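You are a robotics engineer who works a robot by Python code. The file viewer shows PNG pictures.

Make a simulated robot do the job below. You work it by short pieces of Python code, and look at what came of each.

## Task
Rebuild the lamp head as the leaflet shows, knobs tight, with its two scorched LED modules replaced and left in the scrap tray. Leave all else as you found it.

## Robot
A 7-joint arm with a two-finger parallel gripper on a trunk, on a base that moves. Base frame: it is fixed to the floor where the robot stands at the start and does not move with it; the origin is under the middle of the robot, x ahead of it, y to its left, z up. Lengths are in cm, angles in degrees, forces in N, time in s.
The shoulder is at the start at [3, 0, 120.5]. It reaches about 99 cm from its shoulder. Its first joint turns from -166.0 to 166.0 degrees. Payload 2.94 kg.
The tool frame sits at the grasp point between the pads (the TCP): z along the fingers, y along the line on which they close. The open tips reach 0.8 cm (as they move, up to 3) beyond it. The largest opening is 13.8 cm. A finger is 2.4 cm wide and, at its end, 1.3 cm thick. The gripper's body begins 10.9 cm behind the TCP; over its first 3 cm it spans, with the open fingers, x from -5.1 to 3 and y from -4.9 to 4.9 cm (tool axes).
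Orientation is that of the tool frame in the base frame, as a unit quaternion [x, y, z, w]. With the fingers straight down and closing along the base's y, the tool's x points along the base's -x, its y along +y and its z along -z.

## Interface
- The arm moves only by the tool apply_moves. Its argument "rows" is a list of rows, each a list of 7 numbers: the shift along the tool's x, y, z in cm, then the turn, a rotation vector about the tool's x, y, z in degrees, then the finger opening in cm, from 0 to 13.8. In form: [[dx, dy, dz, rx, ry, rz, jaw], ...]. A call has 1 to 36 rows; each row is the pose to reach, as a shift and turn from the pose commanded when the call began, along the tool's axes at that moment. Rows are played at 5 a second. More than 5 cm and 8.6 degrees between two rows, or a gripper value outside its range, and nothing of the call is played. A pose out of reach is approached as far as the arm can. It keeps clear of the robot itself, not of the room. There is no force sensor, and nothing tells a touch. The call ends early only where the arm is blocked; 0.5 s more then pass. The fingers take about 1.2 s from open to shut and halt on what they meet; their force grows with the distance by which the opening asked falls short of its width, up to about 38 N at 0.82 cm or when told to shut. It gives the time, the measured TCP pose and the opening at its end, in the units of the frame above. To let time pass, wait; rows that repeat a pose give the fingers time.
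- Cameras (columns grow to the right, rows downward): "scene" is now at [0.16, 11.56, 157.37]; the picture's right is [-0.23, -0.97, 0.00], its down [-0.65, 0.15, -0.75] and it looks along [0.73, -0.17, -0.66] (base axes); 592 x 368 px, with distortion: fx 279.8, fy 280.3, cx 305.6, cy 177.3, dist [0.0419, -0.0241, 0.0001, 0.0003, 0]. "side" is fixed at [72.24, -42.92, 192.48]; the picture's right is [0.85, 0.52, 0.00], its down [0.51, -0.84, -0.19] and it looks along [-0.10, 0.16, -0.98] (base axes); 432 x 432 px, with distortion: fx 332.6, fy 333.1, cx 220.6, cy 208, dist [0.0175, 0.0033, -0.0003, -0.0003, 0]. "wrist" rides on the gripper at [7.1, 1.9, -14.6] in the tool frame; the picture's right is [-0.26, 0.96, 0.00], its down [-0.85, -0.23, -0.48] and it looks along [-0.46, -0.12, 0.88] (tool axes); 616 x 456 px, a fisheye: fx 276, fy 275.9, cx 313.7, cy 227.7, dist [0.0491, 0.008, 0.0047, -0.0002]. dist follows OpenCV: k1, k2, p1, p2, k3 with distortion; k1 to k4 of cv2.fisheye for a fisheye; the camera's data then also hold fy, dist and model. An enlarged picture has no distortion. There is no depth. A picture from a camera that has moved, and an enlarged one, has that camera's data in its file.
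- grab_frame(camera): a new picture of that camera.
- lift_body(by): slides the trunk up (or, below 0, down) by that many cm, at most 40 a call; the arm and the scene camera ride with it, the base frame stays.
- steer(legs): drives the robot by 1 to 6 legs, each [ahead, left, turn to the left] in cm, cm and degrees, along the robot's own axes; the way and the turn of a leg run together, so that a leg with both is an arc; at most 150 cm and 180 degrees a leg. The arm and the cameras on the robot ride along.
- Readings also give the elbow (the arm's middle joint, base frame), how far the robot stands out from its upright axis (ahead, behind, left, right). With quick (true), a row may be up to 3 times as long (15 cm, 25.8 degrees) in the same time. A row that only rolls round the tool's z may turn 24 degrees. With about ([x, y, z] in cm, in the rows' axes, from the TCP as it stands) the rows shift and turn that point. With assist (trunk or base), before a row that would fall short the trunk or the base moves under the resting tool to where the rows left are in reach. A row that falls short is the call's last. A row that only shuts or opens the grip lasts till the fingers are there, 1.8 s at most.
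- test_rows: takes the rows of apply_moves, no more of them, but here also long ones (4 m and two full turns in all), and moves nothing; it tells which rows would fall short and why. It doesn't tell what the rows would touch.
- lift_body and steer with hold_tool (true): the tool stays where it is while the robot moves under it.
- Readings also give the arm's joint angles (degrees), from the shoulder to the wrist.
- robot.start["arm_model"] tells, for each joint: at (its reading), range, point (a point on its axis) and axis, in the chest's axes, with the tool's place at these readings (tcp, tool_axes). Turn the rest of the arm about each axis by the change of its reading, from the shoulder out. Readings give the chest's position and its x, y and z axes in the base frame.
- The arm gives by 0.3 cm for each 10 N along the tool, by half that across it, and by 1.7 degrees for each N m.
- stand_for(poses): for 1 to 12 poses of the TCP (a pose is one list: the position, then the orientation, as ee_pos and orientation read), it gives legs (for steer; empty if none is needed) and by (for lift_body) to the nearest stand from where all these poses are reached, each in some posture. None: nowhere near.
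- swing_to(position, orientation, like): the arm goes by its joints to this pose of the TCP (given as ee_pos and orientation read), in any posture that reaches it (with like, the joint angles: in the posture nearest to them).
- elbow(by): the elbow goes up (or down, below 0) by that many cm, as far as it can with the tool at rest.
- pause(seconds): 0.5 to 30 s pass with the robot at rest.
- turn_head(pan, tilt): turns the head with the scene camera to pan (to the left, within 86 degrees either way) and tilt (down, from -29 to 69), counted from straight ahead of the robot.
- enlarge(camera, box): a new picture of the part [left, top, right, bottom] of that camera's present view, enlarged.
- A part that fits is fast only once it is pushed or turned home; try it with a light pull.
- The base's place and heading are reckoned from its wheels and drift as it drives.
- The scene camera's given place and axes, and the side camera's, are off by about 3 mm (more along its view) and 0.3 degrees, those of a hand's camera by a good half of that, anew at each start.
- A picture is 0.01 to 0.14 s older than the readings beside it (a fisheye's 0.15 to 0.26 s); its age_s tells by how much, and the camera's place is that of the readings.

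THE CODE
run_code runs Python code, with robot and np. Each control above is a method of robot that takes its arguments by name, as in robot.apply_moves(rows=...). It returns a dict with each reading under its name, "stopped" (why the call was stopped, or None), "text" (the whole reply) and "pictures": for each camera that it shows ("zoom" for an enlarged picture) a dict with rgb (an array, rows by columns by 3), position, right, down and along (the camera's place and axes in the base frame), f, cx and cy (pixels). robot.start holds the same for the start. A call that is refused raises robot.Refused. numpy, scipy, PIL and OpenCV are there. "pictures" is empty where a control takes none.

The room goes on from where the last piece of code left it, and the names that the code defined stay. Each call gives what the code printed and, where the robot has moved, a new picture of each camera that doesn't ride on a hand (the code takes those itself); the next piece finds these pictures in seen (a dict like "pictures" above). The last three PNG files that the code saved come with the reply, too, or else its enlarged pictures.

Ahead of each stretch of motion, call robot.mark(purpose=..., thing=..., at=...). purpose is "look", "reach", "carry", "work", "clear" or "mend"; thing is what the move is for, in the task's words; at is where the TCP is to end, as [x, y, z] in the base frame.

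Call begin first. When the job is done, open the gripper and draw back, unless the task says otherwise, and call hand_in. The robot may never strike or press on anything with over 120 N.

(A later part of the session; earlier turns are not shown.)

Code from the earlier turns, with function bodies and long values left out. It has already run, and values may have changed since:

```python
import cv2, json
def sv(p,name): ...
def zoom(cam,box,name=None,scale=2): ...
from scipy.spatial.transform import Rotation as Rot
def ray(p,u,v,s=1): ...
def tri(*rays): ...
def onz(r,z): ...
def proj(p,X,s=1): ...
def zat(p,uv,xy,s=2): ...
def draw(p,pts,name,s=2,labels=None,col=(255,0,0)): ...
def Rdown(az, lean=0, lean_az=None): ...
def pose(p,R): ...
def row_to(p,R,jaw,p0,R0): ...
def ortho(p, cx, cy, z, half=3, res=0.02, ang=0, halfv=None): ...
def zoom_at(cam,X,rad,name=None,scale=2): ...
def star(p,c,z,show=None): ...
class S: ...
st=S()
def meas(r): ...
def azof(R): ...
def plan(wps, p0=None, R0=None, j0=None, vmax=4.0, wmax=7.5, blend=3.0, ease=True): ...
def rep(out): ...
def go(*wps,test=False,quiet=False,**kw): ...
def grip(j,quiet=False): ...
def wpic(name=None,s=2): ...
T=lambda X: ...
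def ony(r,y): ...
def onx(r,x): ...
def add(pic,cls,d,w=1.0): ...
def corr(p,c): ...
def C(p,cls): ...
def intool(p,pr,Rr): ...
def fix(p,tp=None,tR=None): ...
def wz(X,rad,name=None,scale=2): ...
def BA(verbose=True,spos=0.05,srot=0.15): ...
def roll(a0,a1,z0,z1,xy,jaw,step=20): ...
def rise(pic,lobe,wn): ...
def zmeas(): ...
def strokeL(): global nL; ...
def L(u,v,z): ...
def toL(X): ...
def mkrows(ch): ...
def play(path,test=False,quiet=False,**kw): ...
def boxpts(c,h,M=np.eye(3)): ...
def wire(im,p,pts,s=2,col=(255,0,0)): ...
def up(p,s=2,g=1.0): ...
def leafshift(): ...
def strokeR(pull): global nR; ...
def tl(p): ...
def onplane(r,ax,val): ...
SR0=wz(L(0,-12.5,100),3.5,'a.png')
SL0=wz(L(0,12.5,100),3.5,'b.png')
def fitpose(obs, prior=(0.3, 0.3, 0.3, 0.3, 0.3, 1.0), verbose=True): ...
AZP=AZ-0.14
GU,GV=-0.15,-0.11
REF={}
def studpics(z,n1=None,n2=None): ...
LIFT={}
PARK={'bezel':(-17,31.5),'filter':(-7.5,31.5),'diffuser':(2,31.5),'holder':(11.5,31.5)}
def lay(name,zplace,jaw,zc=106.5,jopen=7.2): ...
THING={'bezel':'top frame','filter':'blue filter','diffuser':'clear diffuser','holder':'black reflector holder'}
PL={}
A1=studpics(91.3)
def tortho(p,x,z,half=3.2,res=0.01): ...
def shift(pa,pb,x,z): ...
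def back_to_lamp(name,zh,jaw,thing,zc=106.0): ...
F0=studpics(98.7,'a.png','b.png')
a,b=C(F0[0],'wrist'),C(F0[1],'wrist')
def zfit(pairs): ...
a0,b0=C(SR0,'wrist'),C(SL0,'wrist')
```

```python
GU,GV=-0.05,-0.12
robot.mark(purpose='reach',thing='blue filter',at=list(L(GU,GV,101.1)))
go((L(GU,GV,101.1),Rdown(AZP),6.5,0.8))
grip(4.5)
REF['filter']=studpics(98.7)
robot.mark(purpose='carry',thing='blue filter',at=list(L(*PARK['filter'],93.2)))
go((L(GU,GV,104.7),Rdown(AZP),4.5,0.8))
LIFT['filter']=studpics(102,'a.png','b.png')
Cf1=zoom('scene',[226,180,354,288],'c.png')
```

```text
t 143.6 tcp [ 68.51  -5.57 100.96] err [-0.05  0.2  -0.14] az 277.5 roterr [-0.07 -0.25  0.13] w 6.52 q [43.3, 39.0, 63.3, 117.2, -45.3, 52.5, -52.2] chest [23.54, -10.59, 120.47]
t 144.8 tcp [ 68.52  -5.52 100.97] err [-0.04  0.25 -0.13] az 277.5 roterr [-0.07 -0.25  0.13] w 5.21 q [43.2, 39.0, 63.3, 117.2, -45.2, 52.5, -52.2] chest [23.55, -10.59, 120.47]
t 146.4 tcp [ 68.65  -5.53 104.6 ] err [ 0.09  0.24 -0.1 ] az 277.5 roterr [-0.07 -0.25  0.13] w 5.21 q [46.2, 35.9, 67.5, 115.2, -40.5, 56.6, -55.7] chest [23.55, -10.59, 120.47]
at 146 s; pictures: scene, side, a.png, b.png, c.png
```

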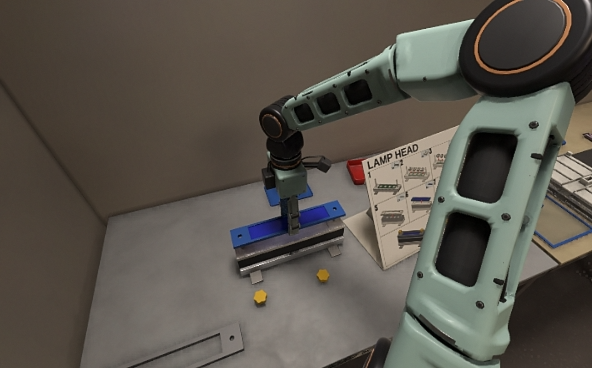

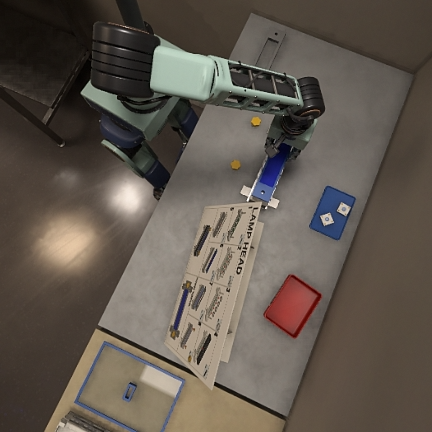

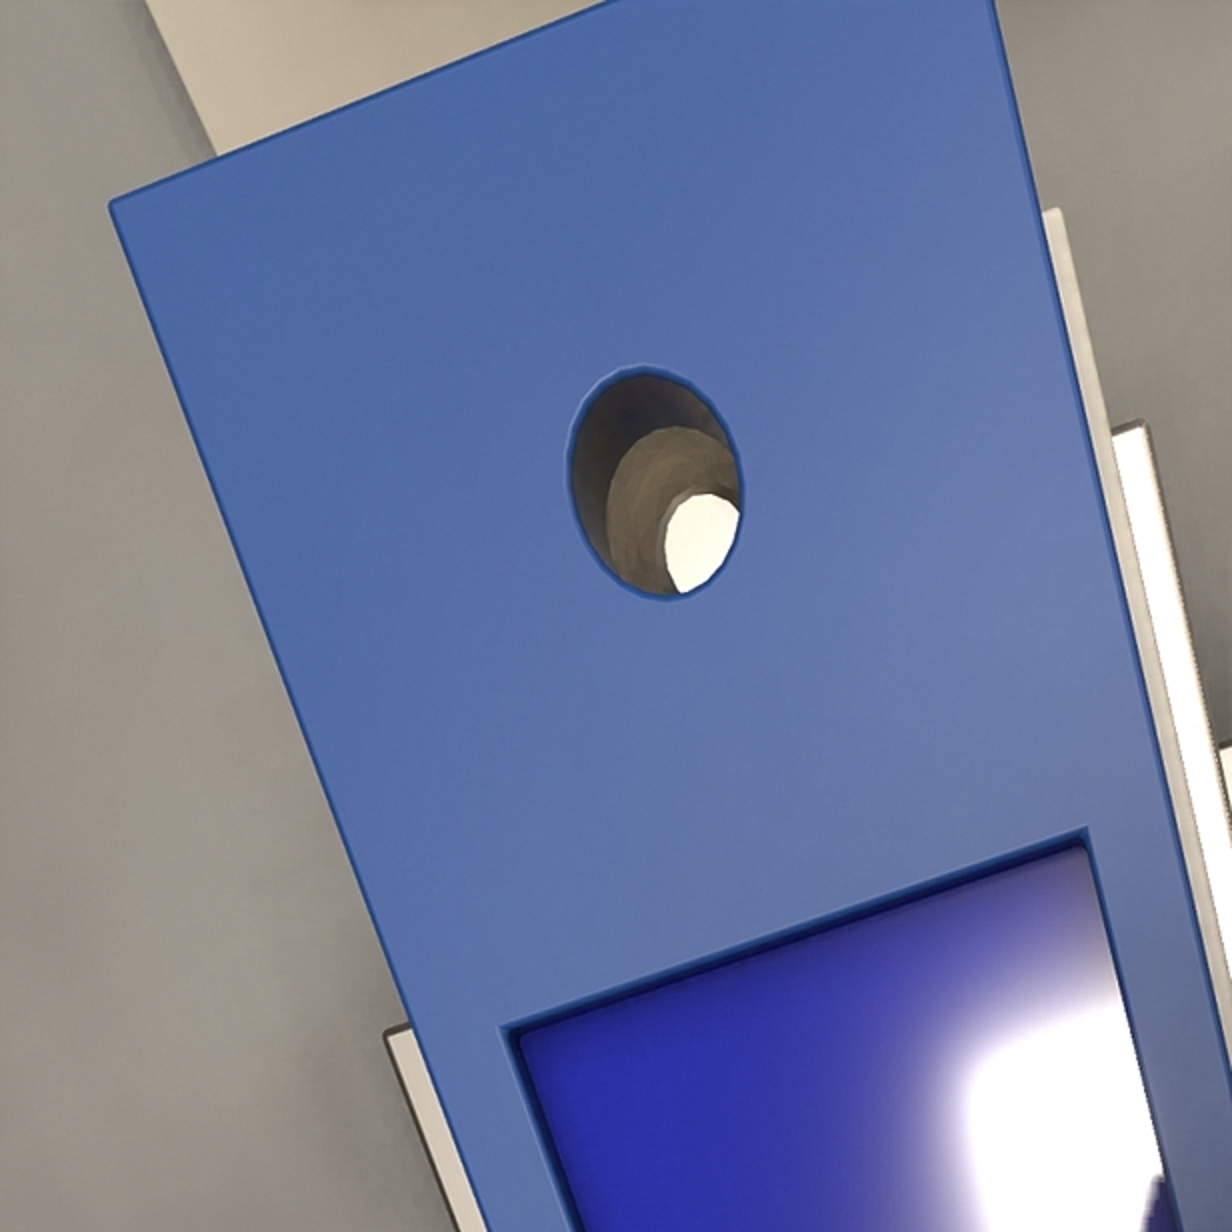

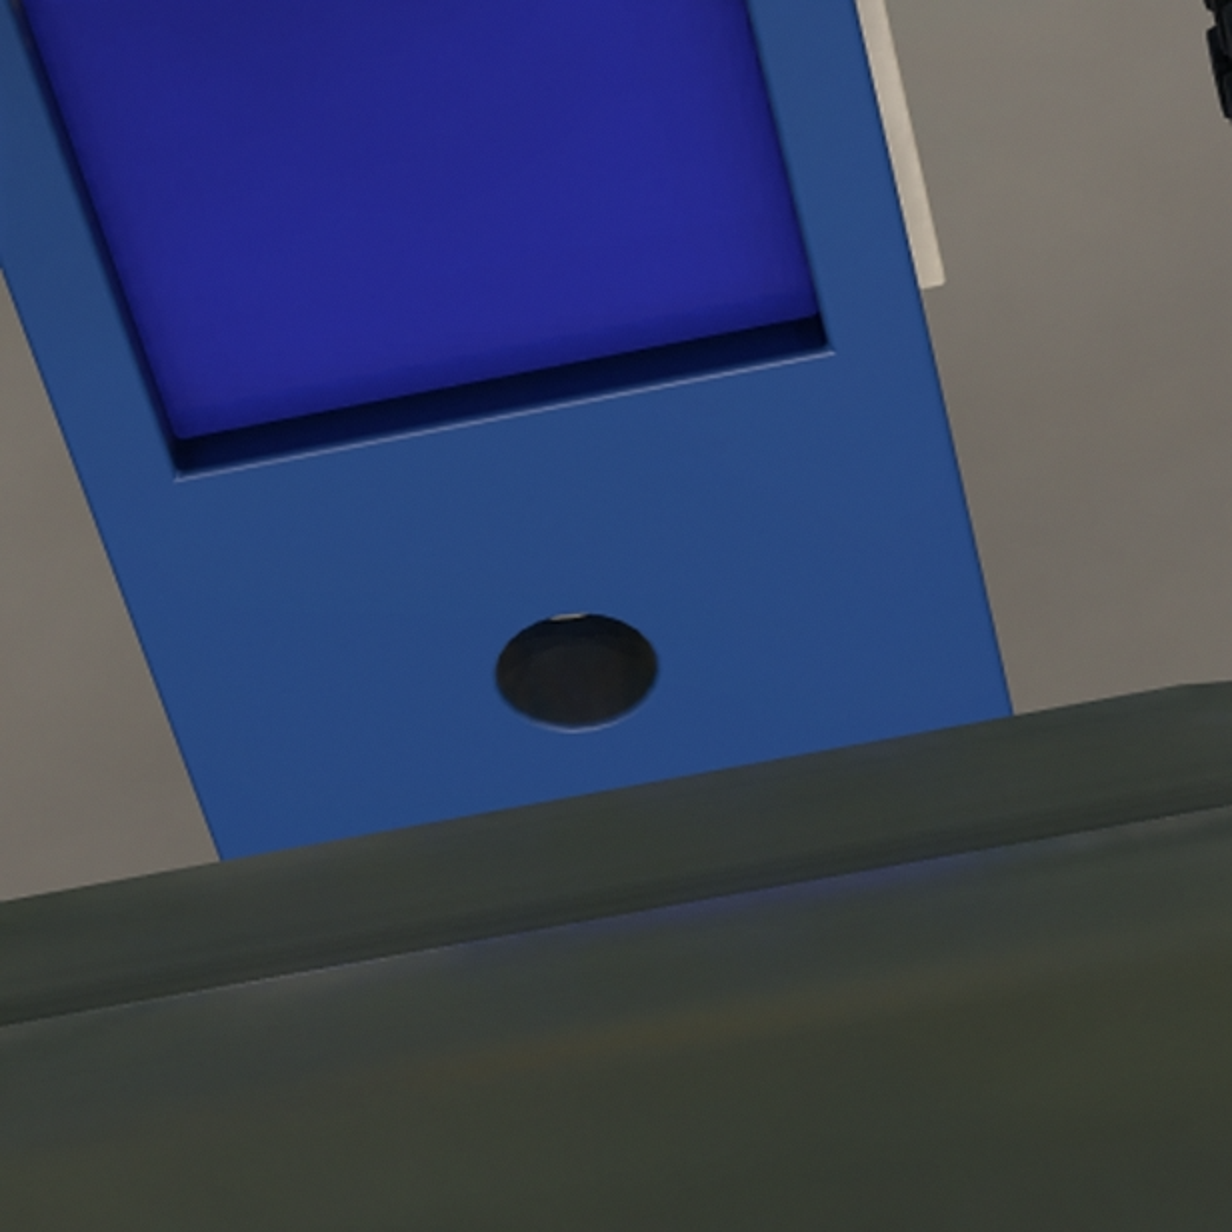

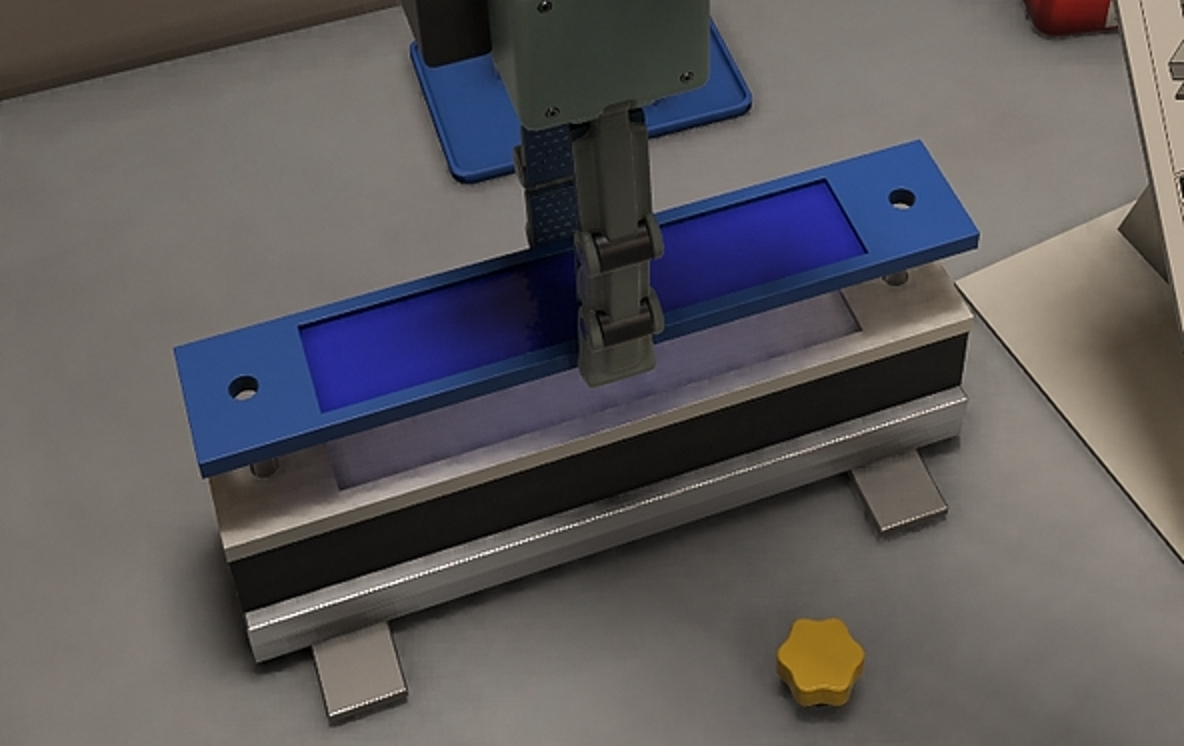

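```python
print(st.p,toL(st.p),st.jaw,st.last['clock'])
assert abs(st.p[2]-104.7)<0.01 and st.jaw==4.5
lay('filter',93.18,4.5)
PL['filter']=studpics(90.9)
robot.mark(purpose='clear',thing='blue filter',at=list(L(*PARK['filter'],97.5)))
grip(6.8)
A1=studpics(90.9)
print('settle',shift(PL['filter'][0],A1[0],12.5,2.3),shift(PL['filter'][1],A1[1],-12.5,2.3))
AFTER={'filter':A1}
back_to_lamp('filter',102.2,7.4,'clear diffuser')
D0=studpics(97.8,'a.png','b.png'); Cd0=zoom('scene',[226,196,354,288],'c.png')
```

```text
[ 68.56  -5.77 104.7 ] [ -0.05  -0.12 104.7 ] 4.5 146.4
every row is in reach
t 150.4 tcp [57.12 24.81 93.19] err [0.1  0.21 0.01] az 277.5 roterr [ 0.17 -0.15  0.13] w 5.21 q [-10.8, 49.2, 50.3, 109.5, -52.3, 47.5, -7.4] chest [23.55, -10.58, 120.5]
t 151.2 tcp [57.13 24.81 93.18] err [0.11 0.21 0.  ] az 277.5 roterr [ 0.17 -0.15  0.13] w 6.78 q [-10.8, 49.2, 50.3, 109.5, -52.3, 47.5, -7.4] chest [23.55, -10.59, 120.5]
settle [-0.05  0.01  0.9 ] [0.28 0.02 0.97]
t 154.5 tcp [ 68.66  -5.62 102.13] err [ 0.1   0.15 -0.07] az 277.5 roterr [ 0.01 -0.16  0.13] w 7.38 q [44.2, 38.0, 64.5, 116.5, -43.6, 53.7, -53.5] chest [23.54, -10.59, 120.44]
at 155 s; pictures: scene, side, a.png, b.png, c.png
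```

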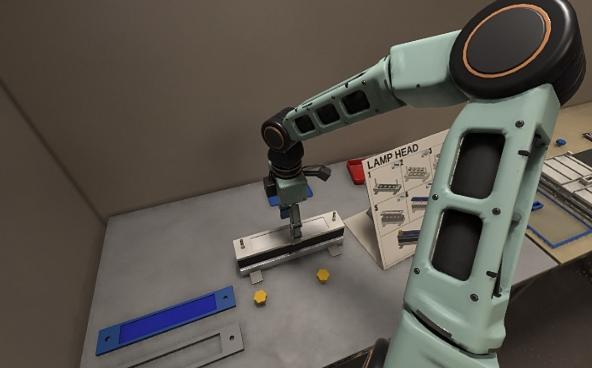

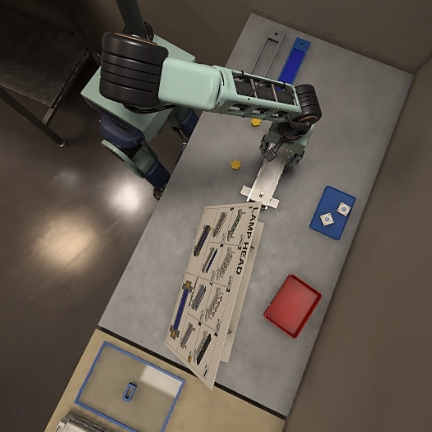

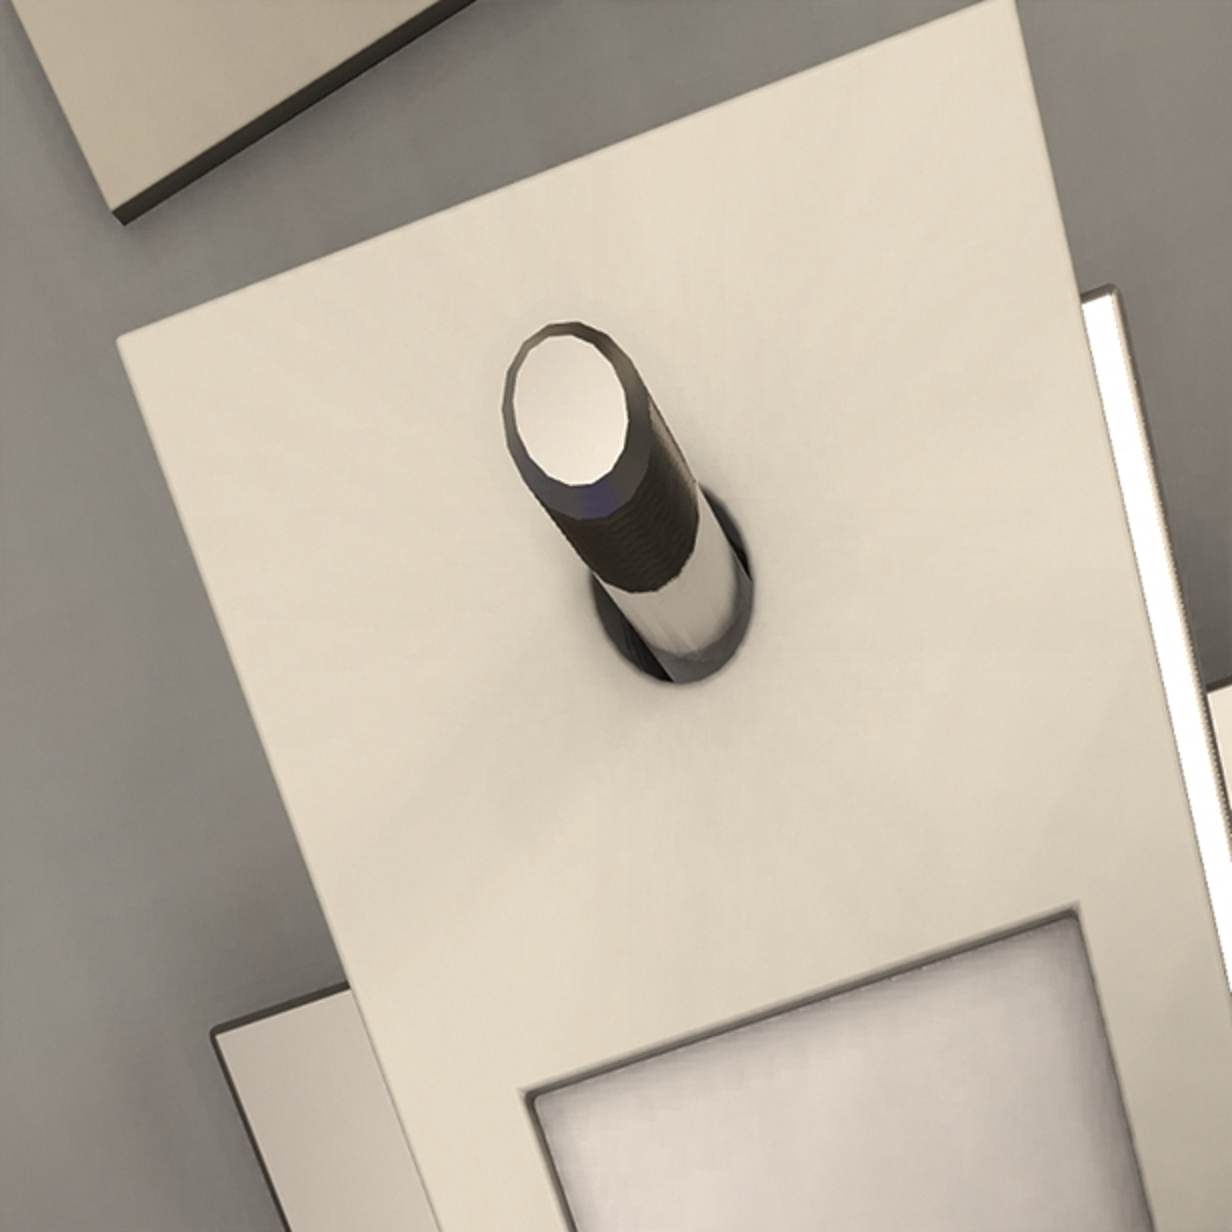

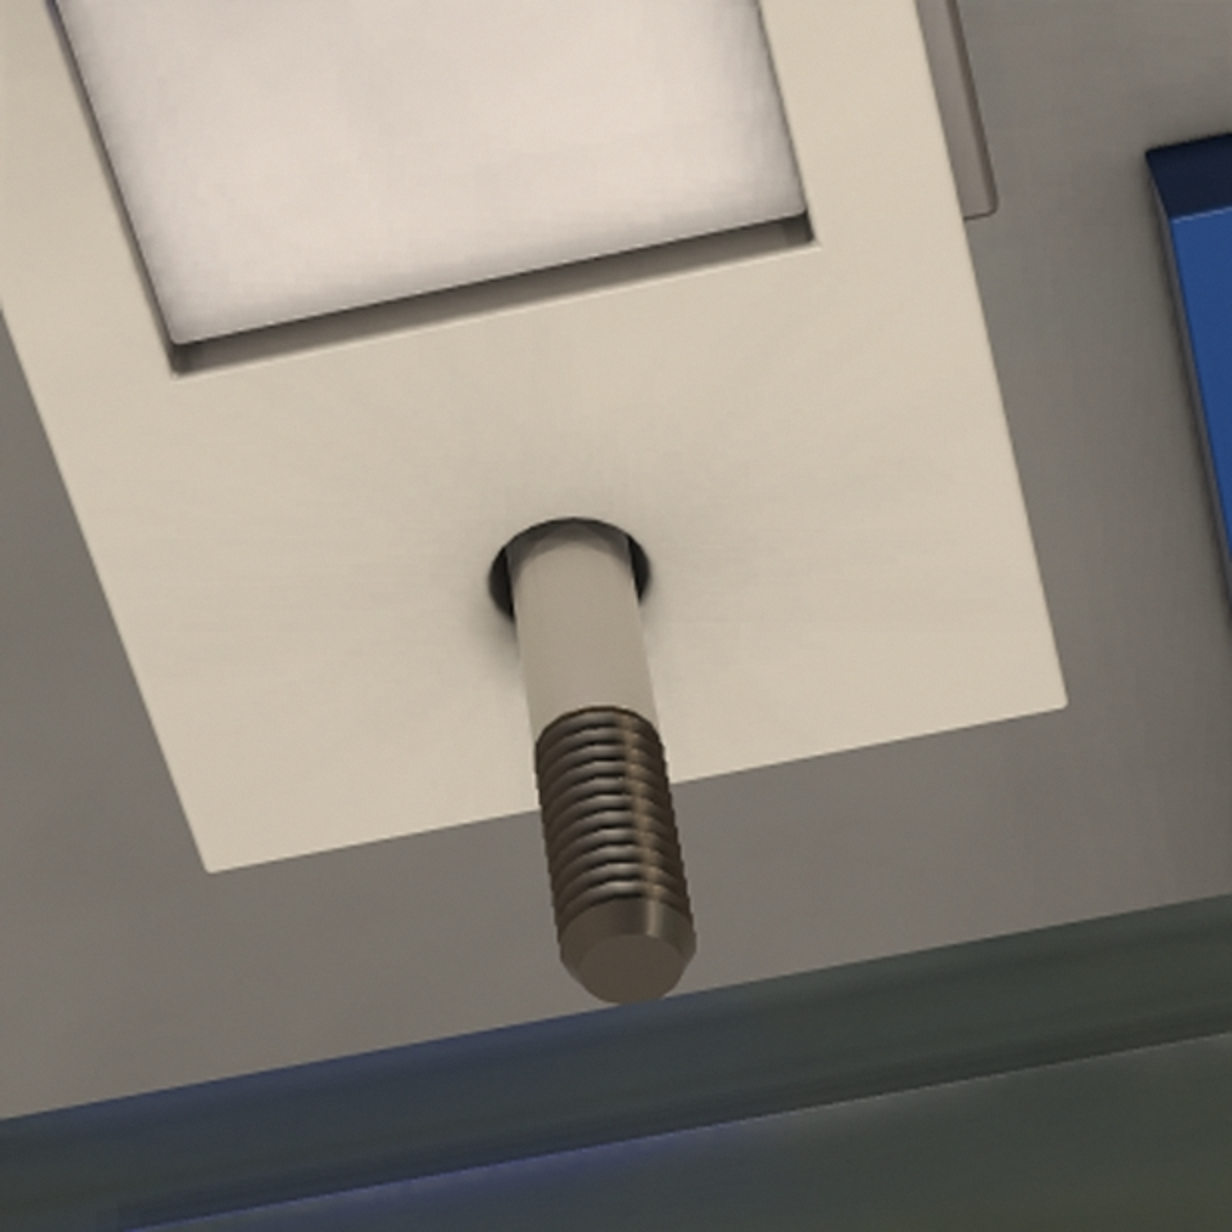

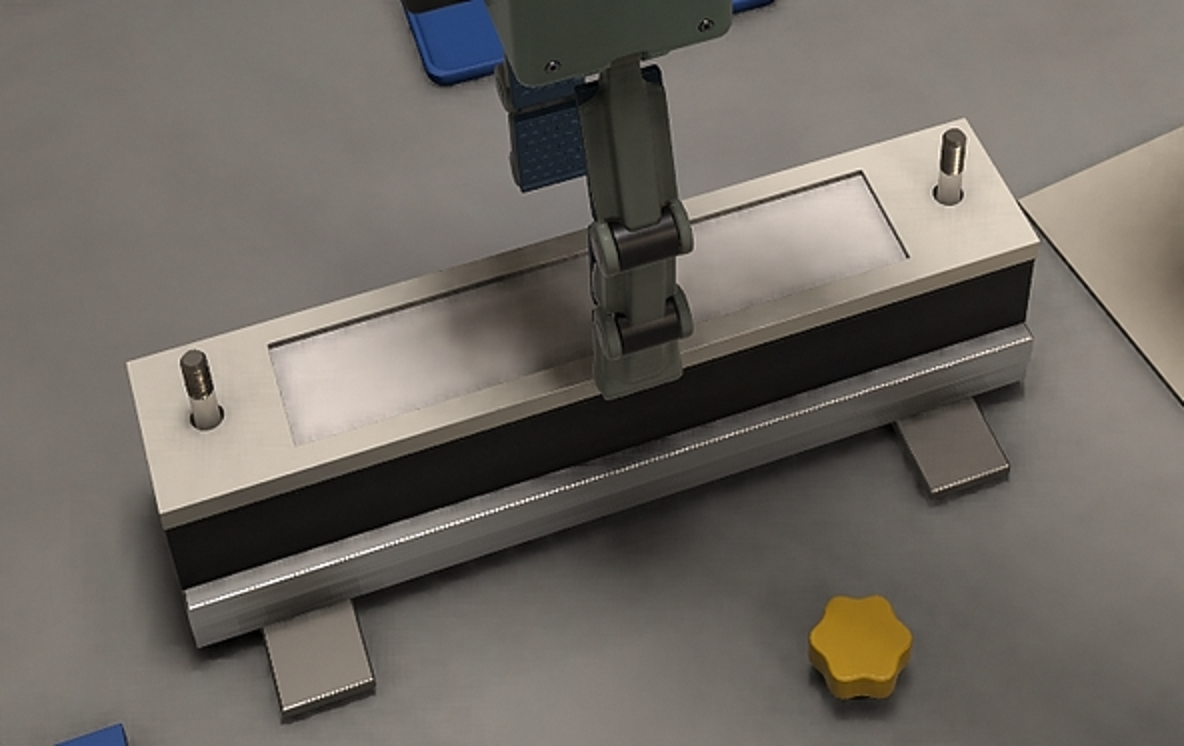

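```python
a,b=C(D0[0],'wrist'),C(D0[1],'wrist')
zfit([(ray(a,571,410,2),ray(b,630,970,2),25.0),(ray(a,117,339,2),ray(b,208,873,2),28.94)])
GU,GV=-0.06,-0.12
THING['diffuser']='white diffuser'
robot.mark(purpose='reach',thing='white diffuser',at=list(L(GU,GV,100.12)))
go((L(GU,GV,100.12),Rdown(AZP),7.0,0.8))
grip(5.0)
REF['diffuser']=studpics(97.8)
robot.mark(purpose='carry',thing='white diffuser',at=list(L(*PARK['diffuser'],93.0)))
go((L(GU,GV,104.7),Rdown(AZP),5.0,0.9))
LIFT['diffuser']=studpics(102,'a.png')
Cd1=zoom('scene',[226,180,354,288],'c.png')
```

```text
z 100.53 [ -0.15 -12.6 ] [-0.03 12.4 ]
z 97.53 [  2.76 -14.59] [ 2.85 14.35]
t 155.6 tcp [ 68.53  -5.68 100.03] err [-0.02  0.09 -0.09] az 277.5 roterr [ 0.01 -0.16  0.13] w 7.0 q [42.3, 39.6, 61.6, 117.5, -46.0, 51.2, -51.8] chest [23.55, -10.59, 120.44]
t 156.4 tcp [ 68.53  -5.68 100.05] err [-0.02  0.09 -0.07] az 277.5 roterr [ 0.01 -0.16  0.13] w 5.8 q [42.3, 39.6, 61.7, 117.5, -46.1, 51.2, -51.8] chest [23.55, -10.59, 120.44]
t 158.2 tcp [ 68.63  -5.57 104.71] err [0.08 0.2  0.01] az 277.5 roterr [ 0.01 -0.16  0.13] w 5.8 q [46.6, 36.2, 67.9, 115.3, -40.9, 56.8, -55.4] chest [23.63, -10.65, 120.58]
at 158 s; pictures: scene, side, a.png, c.png
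```

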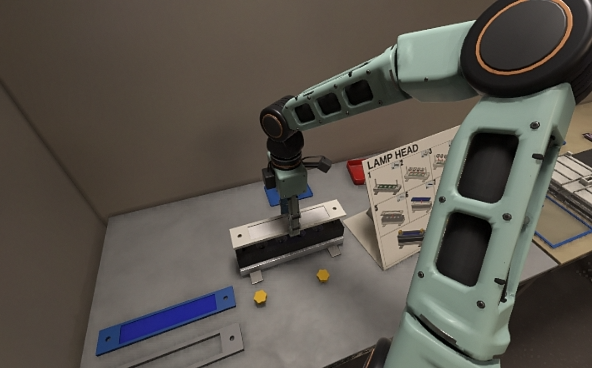

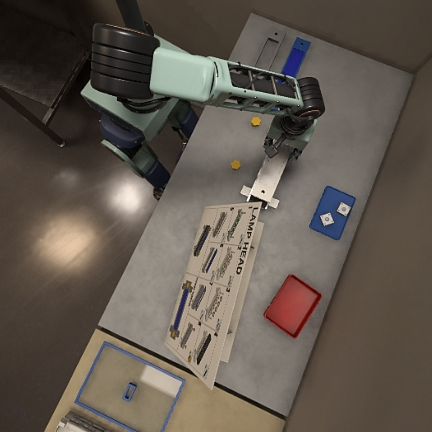

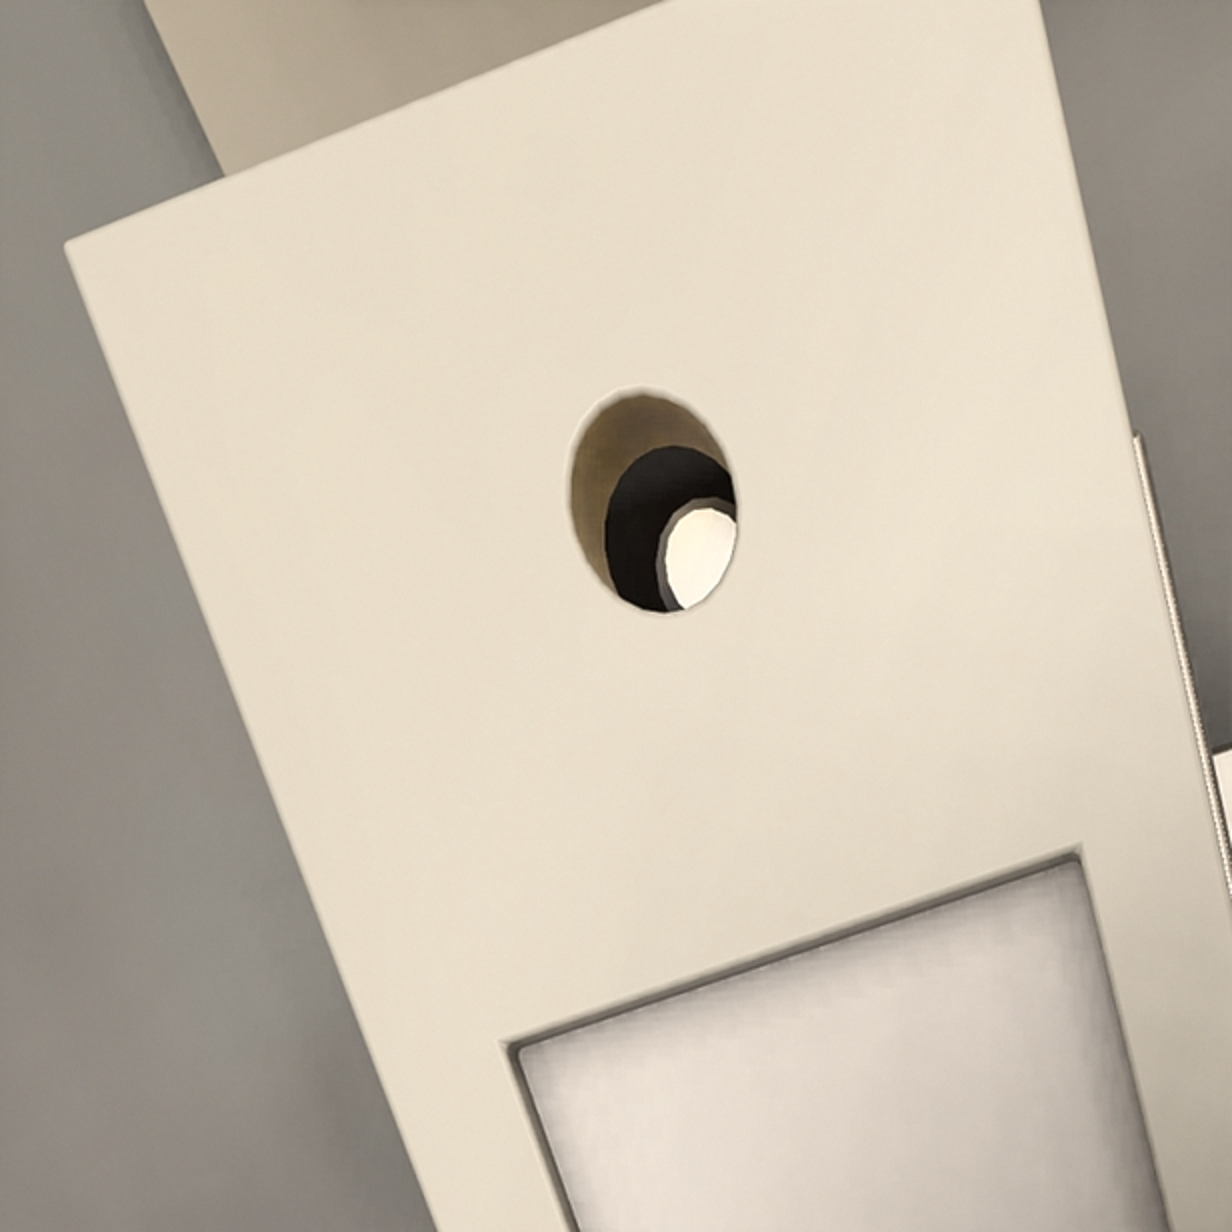

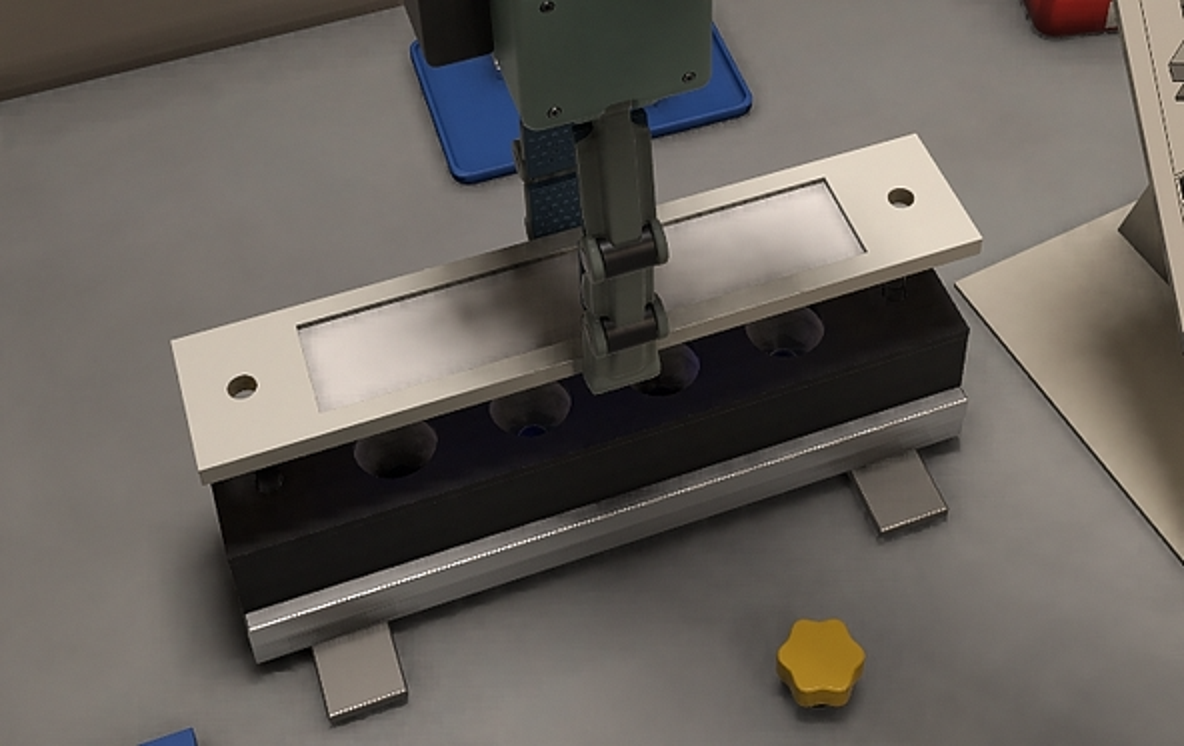

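```python
def soften(pth):
    # let the last row be a very short one, so that the hand is at rest for the wrist picture
    (p0,R0_,j0),(p1,R1_,j1)=(pth[-2] if len(pth)>1 else (st.p,st.R,st.jaw)),pth[-1]
    d=np.linalg.norm(p1-p0); s=1-min(0.5,0.03/max(d,1e-6)); rv=Rot.from_matrix(R0_.T@R1_).as_rotvec()
    s=max(s,1-0.1/max(np.degrees(np.linalg.norm(rv)),1e-6))
    return pth[:-1]+[(p0+(p1-p0)*s,R0_@Rot.from_rotvec(rv*s).as_matrix(),j1),pth[-1]]
def gos(*wps,quiet=False,check=False,**kw):
    pth=soften(plan(wps,**kw))
    if check: assert play(pth,test=True)
    return play(pth,quiet=quiet)
lay('diffuser',93.0,5.0)
PL['diffuser']=studpics(90.7)
robot.mark(purpose='clear',thing='white diffuser',at=list(L(*PARK['diffuser'],97.5)))
grip(7.2)
AFTER['diffuser']=A1=studpics(90.7)
print('settle',shift(PL['diffuser'][0],A1[0],12.5,2.3),shift(PL['diffuser'][1],A1[1],-12.5,2.3))
u,v=PARK['diffuser']; R=Rdown(AZP)
robot.mark(purpose='reach',thing='black reflector holder',at=list(L(GU,GV,98.3)))
gos((L(u,v,97.5),R,7.2,2.5),(L(u*0.6,v-9,106),R,7.2),(L(GU,GV,106),R,7.2),(L(GU,GV,102.0),R,7.0,1.5),blend=3)
H0=studpics(96.9,'a.png','b.png'); Wh0=wz(L(0,-2,96.5),10,'c.png'); Ch0=zoom('scene',[226,196,354,288])
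```

```text
every row is in reach
t 162.1 tcp [66.45 25.9  93.02] err [0.01 0.05 0.02] az 277.5 roterr [ 0.01 -0.16  0.13] w 5.8 q [-9.6, 57.1, 49.6, 92.5, -51.1, 55.4, -20.3] chest [23.52, -10.56, 120.48]
t 162.7 tcp [66.47 25.91 93.01] err [0.03 0.06 0.01] az 277.5 roterr [ 0.01 -0.16  0.13] w 7.21 q [-9.6, 57.1, 49.6, 92.5, -51.1, 55.3, -20.3] chest [23.52, -10.56, 120.48]
settle [-0.02  0.01  0.98] [0.12 0.01 1.  ]
t 166.1 tcp [ 68.49  -5.63 101.86] err [-0.06  0.14 -0.14] az 277.7 roterr [0.16 0.01 0.29] w 7.0 q [43.6, 37.8, 63.6, 116.6, -43.2, 53.1, -53.9] chest [23.53, -10.53, 120.37]
at 166 s; pictures: scene, side, a.png, b.png, c.png
```

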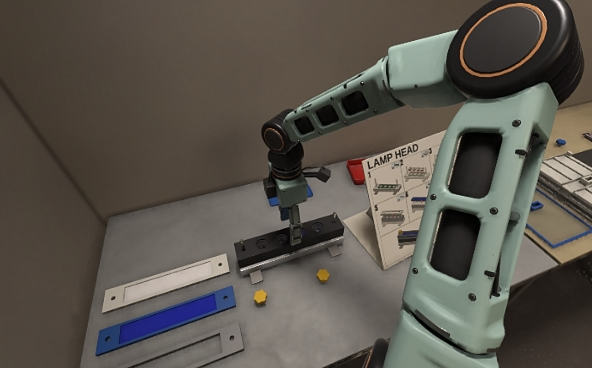

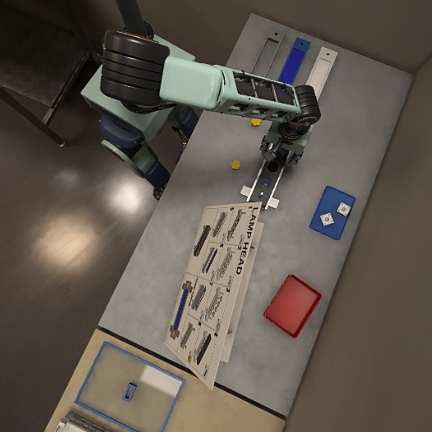

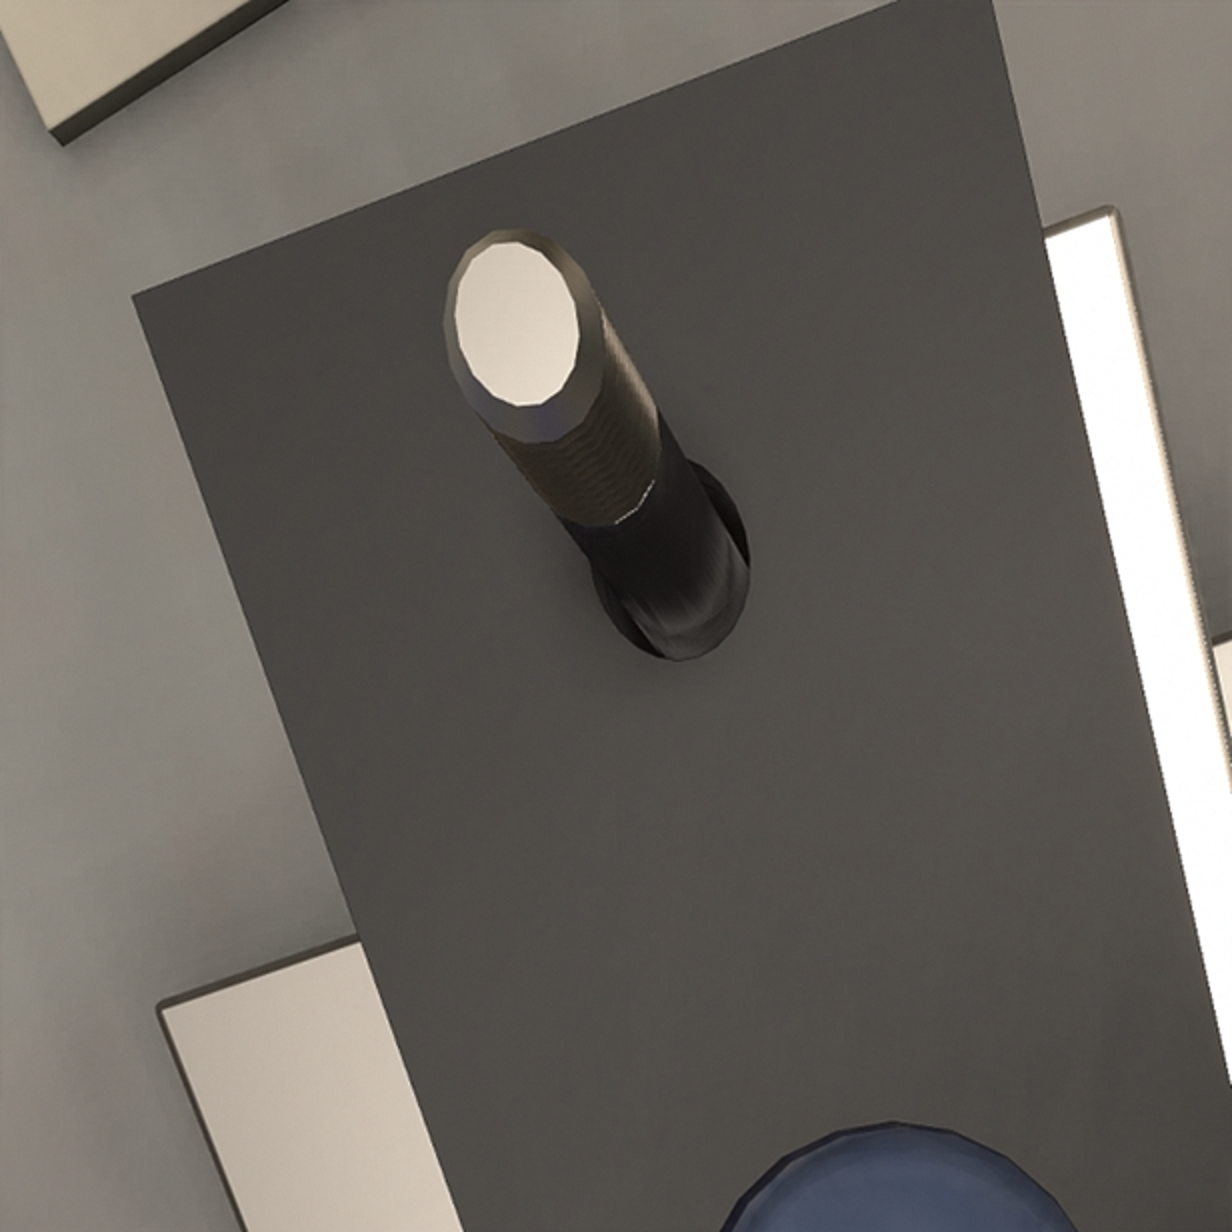

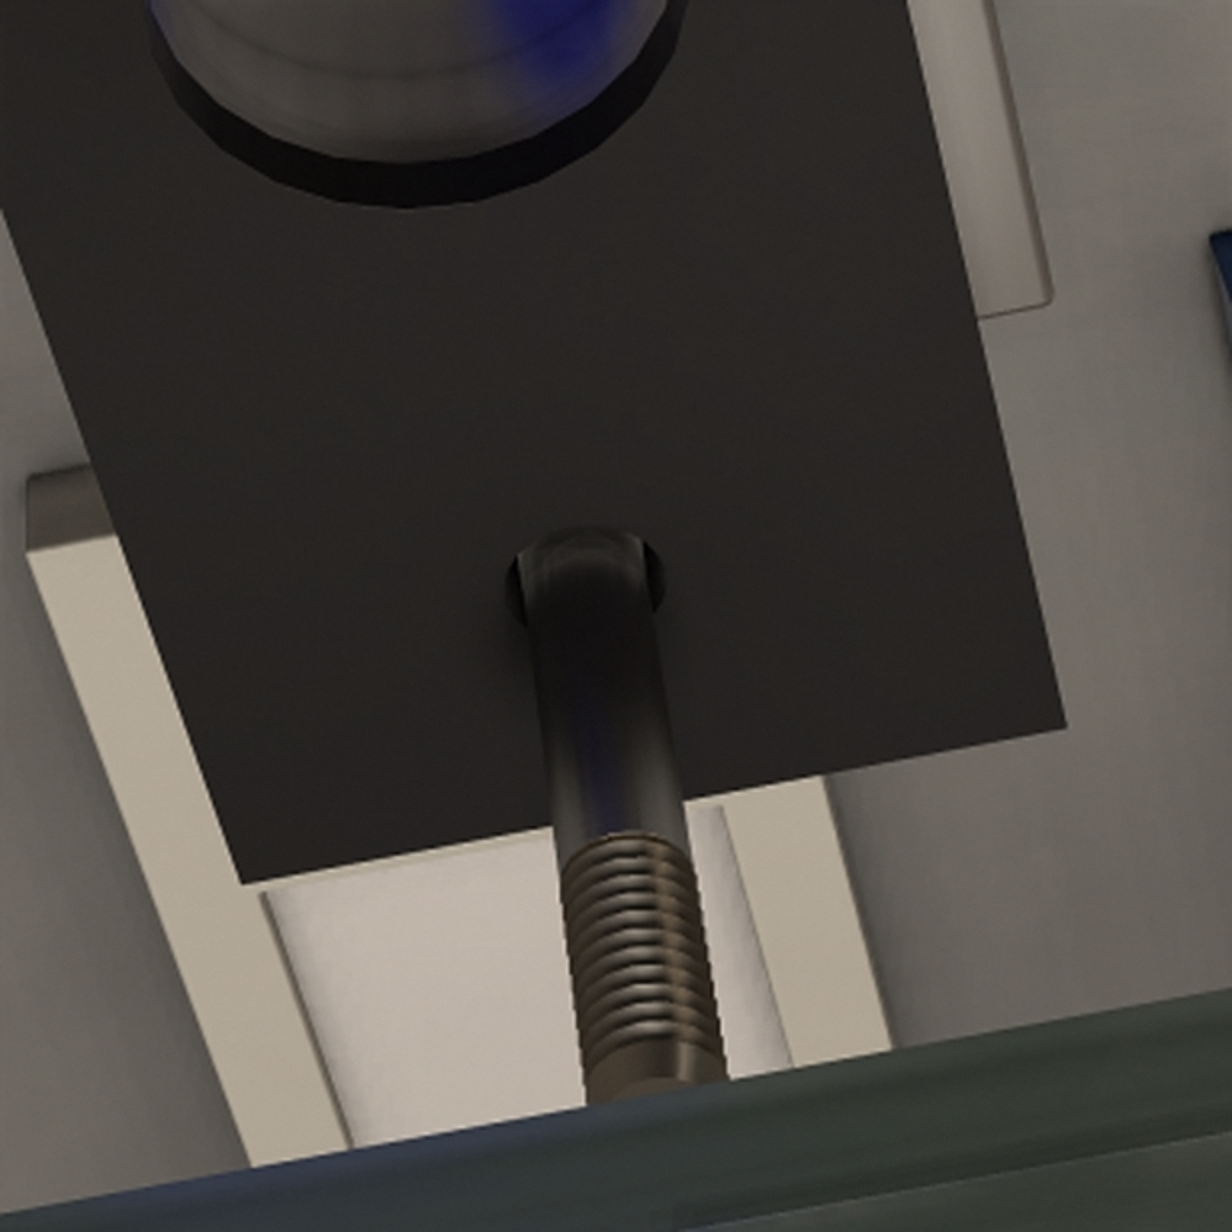

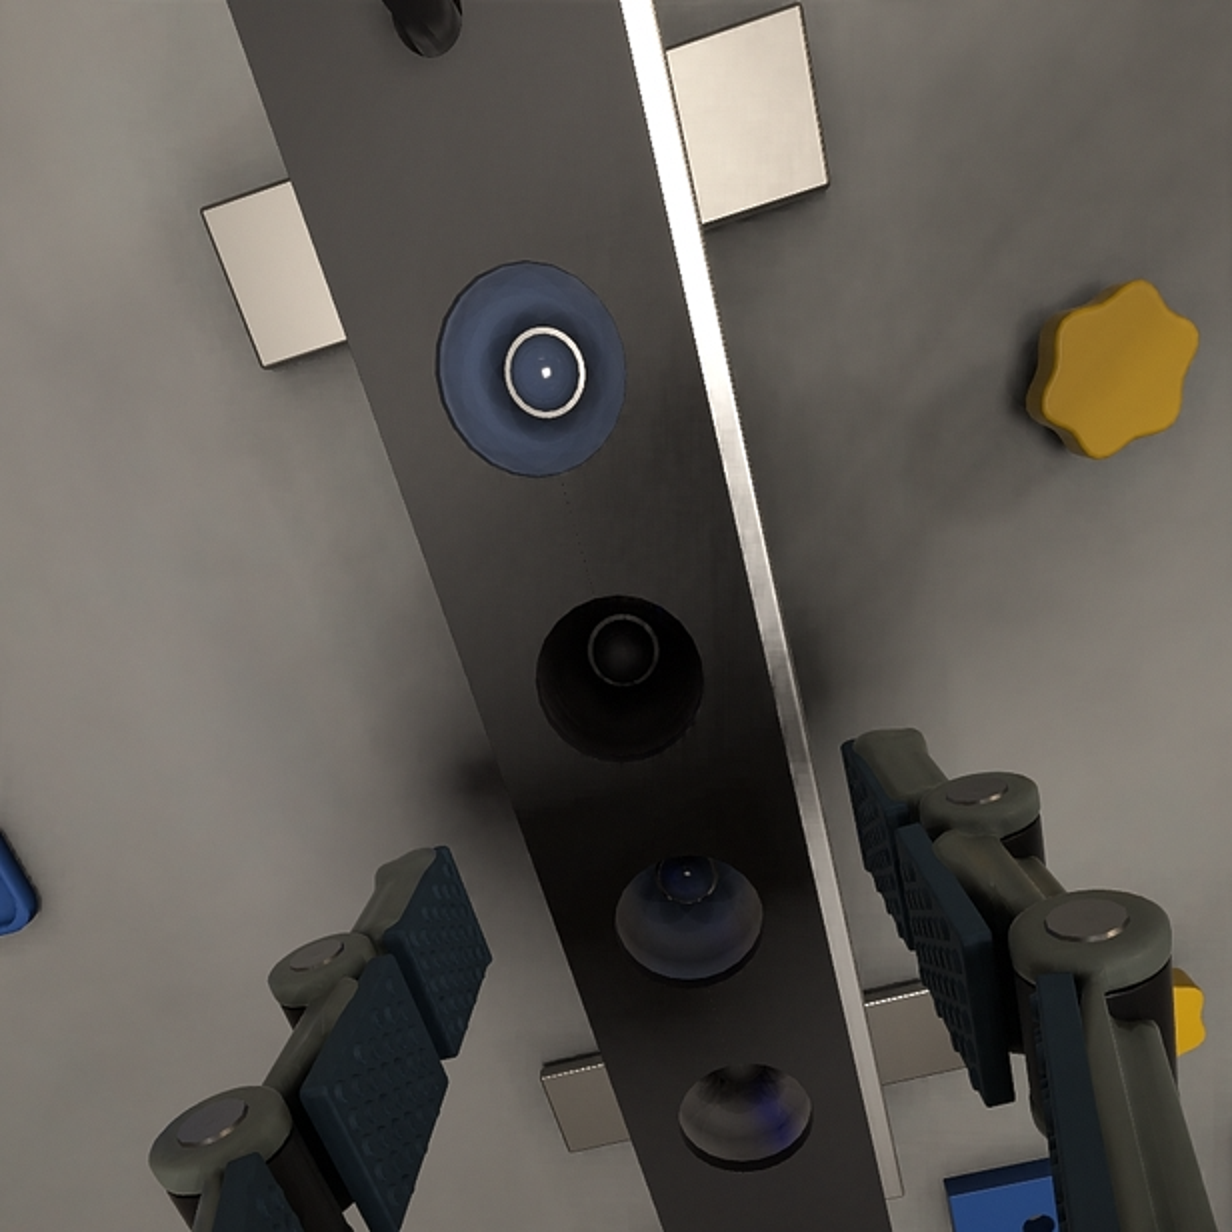

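```python
a,b=C(H0[0],'wrist'),C(H0[1],'wrist')
zfit([(ray(a,132,295,2),ray(b,241,885,2),28.94),(ray(a,671,556,2),ray(b,586,583,2),25.0)])
print(toL(onz(ray(b,1067,727,2),96.9)),toL(onz(ray(a,517,323,2),100.86)))
q=C(Wh0,'wrist')
for uv in [(532,369),(620,678),(689,921),(745,1117)]: print(toL(onz(ray(q,*uv,2),96.9)))
GU,GV=-0.05,-0.12
go((L(GU,GV,98.9),Rdown(AZP),6.8,1.1))
grip(4.5)
REF['holder']=studpics(96.9)
robot.mark(purpose='carry',thing='black reflector holder',at=list(L(*PARK['holder'],95.3)))
go((L(GU,GV,102.5),Rdown(AZP),4.5,0.6))
Ch1=zoom('scene',[226,180,354,288],'c.png')
```

```text
z 96.90 [  2.55 -14.72] [ 2.71 14.22]
z 96.86 [ -0.14 -12.72] [ 0.   12.28]
[-2.68 14.27 96.9 ] [ -0.12 -12.68 100.86]
[-0.15 -8.05 96.9 ]
[-0.11 -2.86 96.9 ]
[-0.06  2.32 96.9 ]
[-0.02  7.51 96.9 ]
t 167.3 tcp [68.65 -5.57 98.9 ] err [0.09 0.2  0.  ] az 277.7 roterr [0.16 0.01 0.29] w 6.84 q [41.0, 41.0, 60.1, 117.6, -47.7, 50.1, -50.8] chest [23.53, -10.52, 120.4]
t 168.5 tcp [68.64 -5.57 98.91] err [0.08 0.2  0.01] az 277.7 roterr [0.16 0.01 0.29] w 5.4 q [41.0, 41.0, 60.1, 117.6, -47.7, 50.1, -50.7] chest [23.52, -10.53, 120.4]
t 170.2 tcp [ 68.59  -5.65 102.46] err [ 0.03  0.12 -0.04] az 277.9 roterr [0.16 0.01 0.46] w 5.4 q [44.3, 37.5, 64.6, 116.4, -42.8, 53.9, -54.4] chest [23.54, -10.53, 120.4]
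at 170 s; pictures: scene, side, c.png
```

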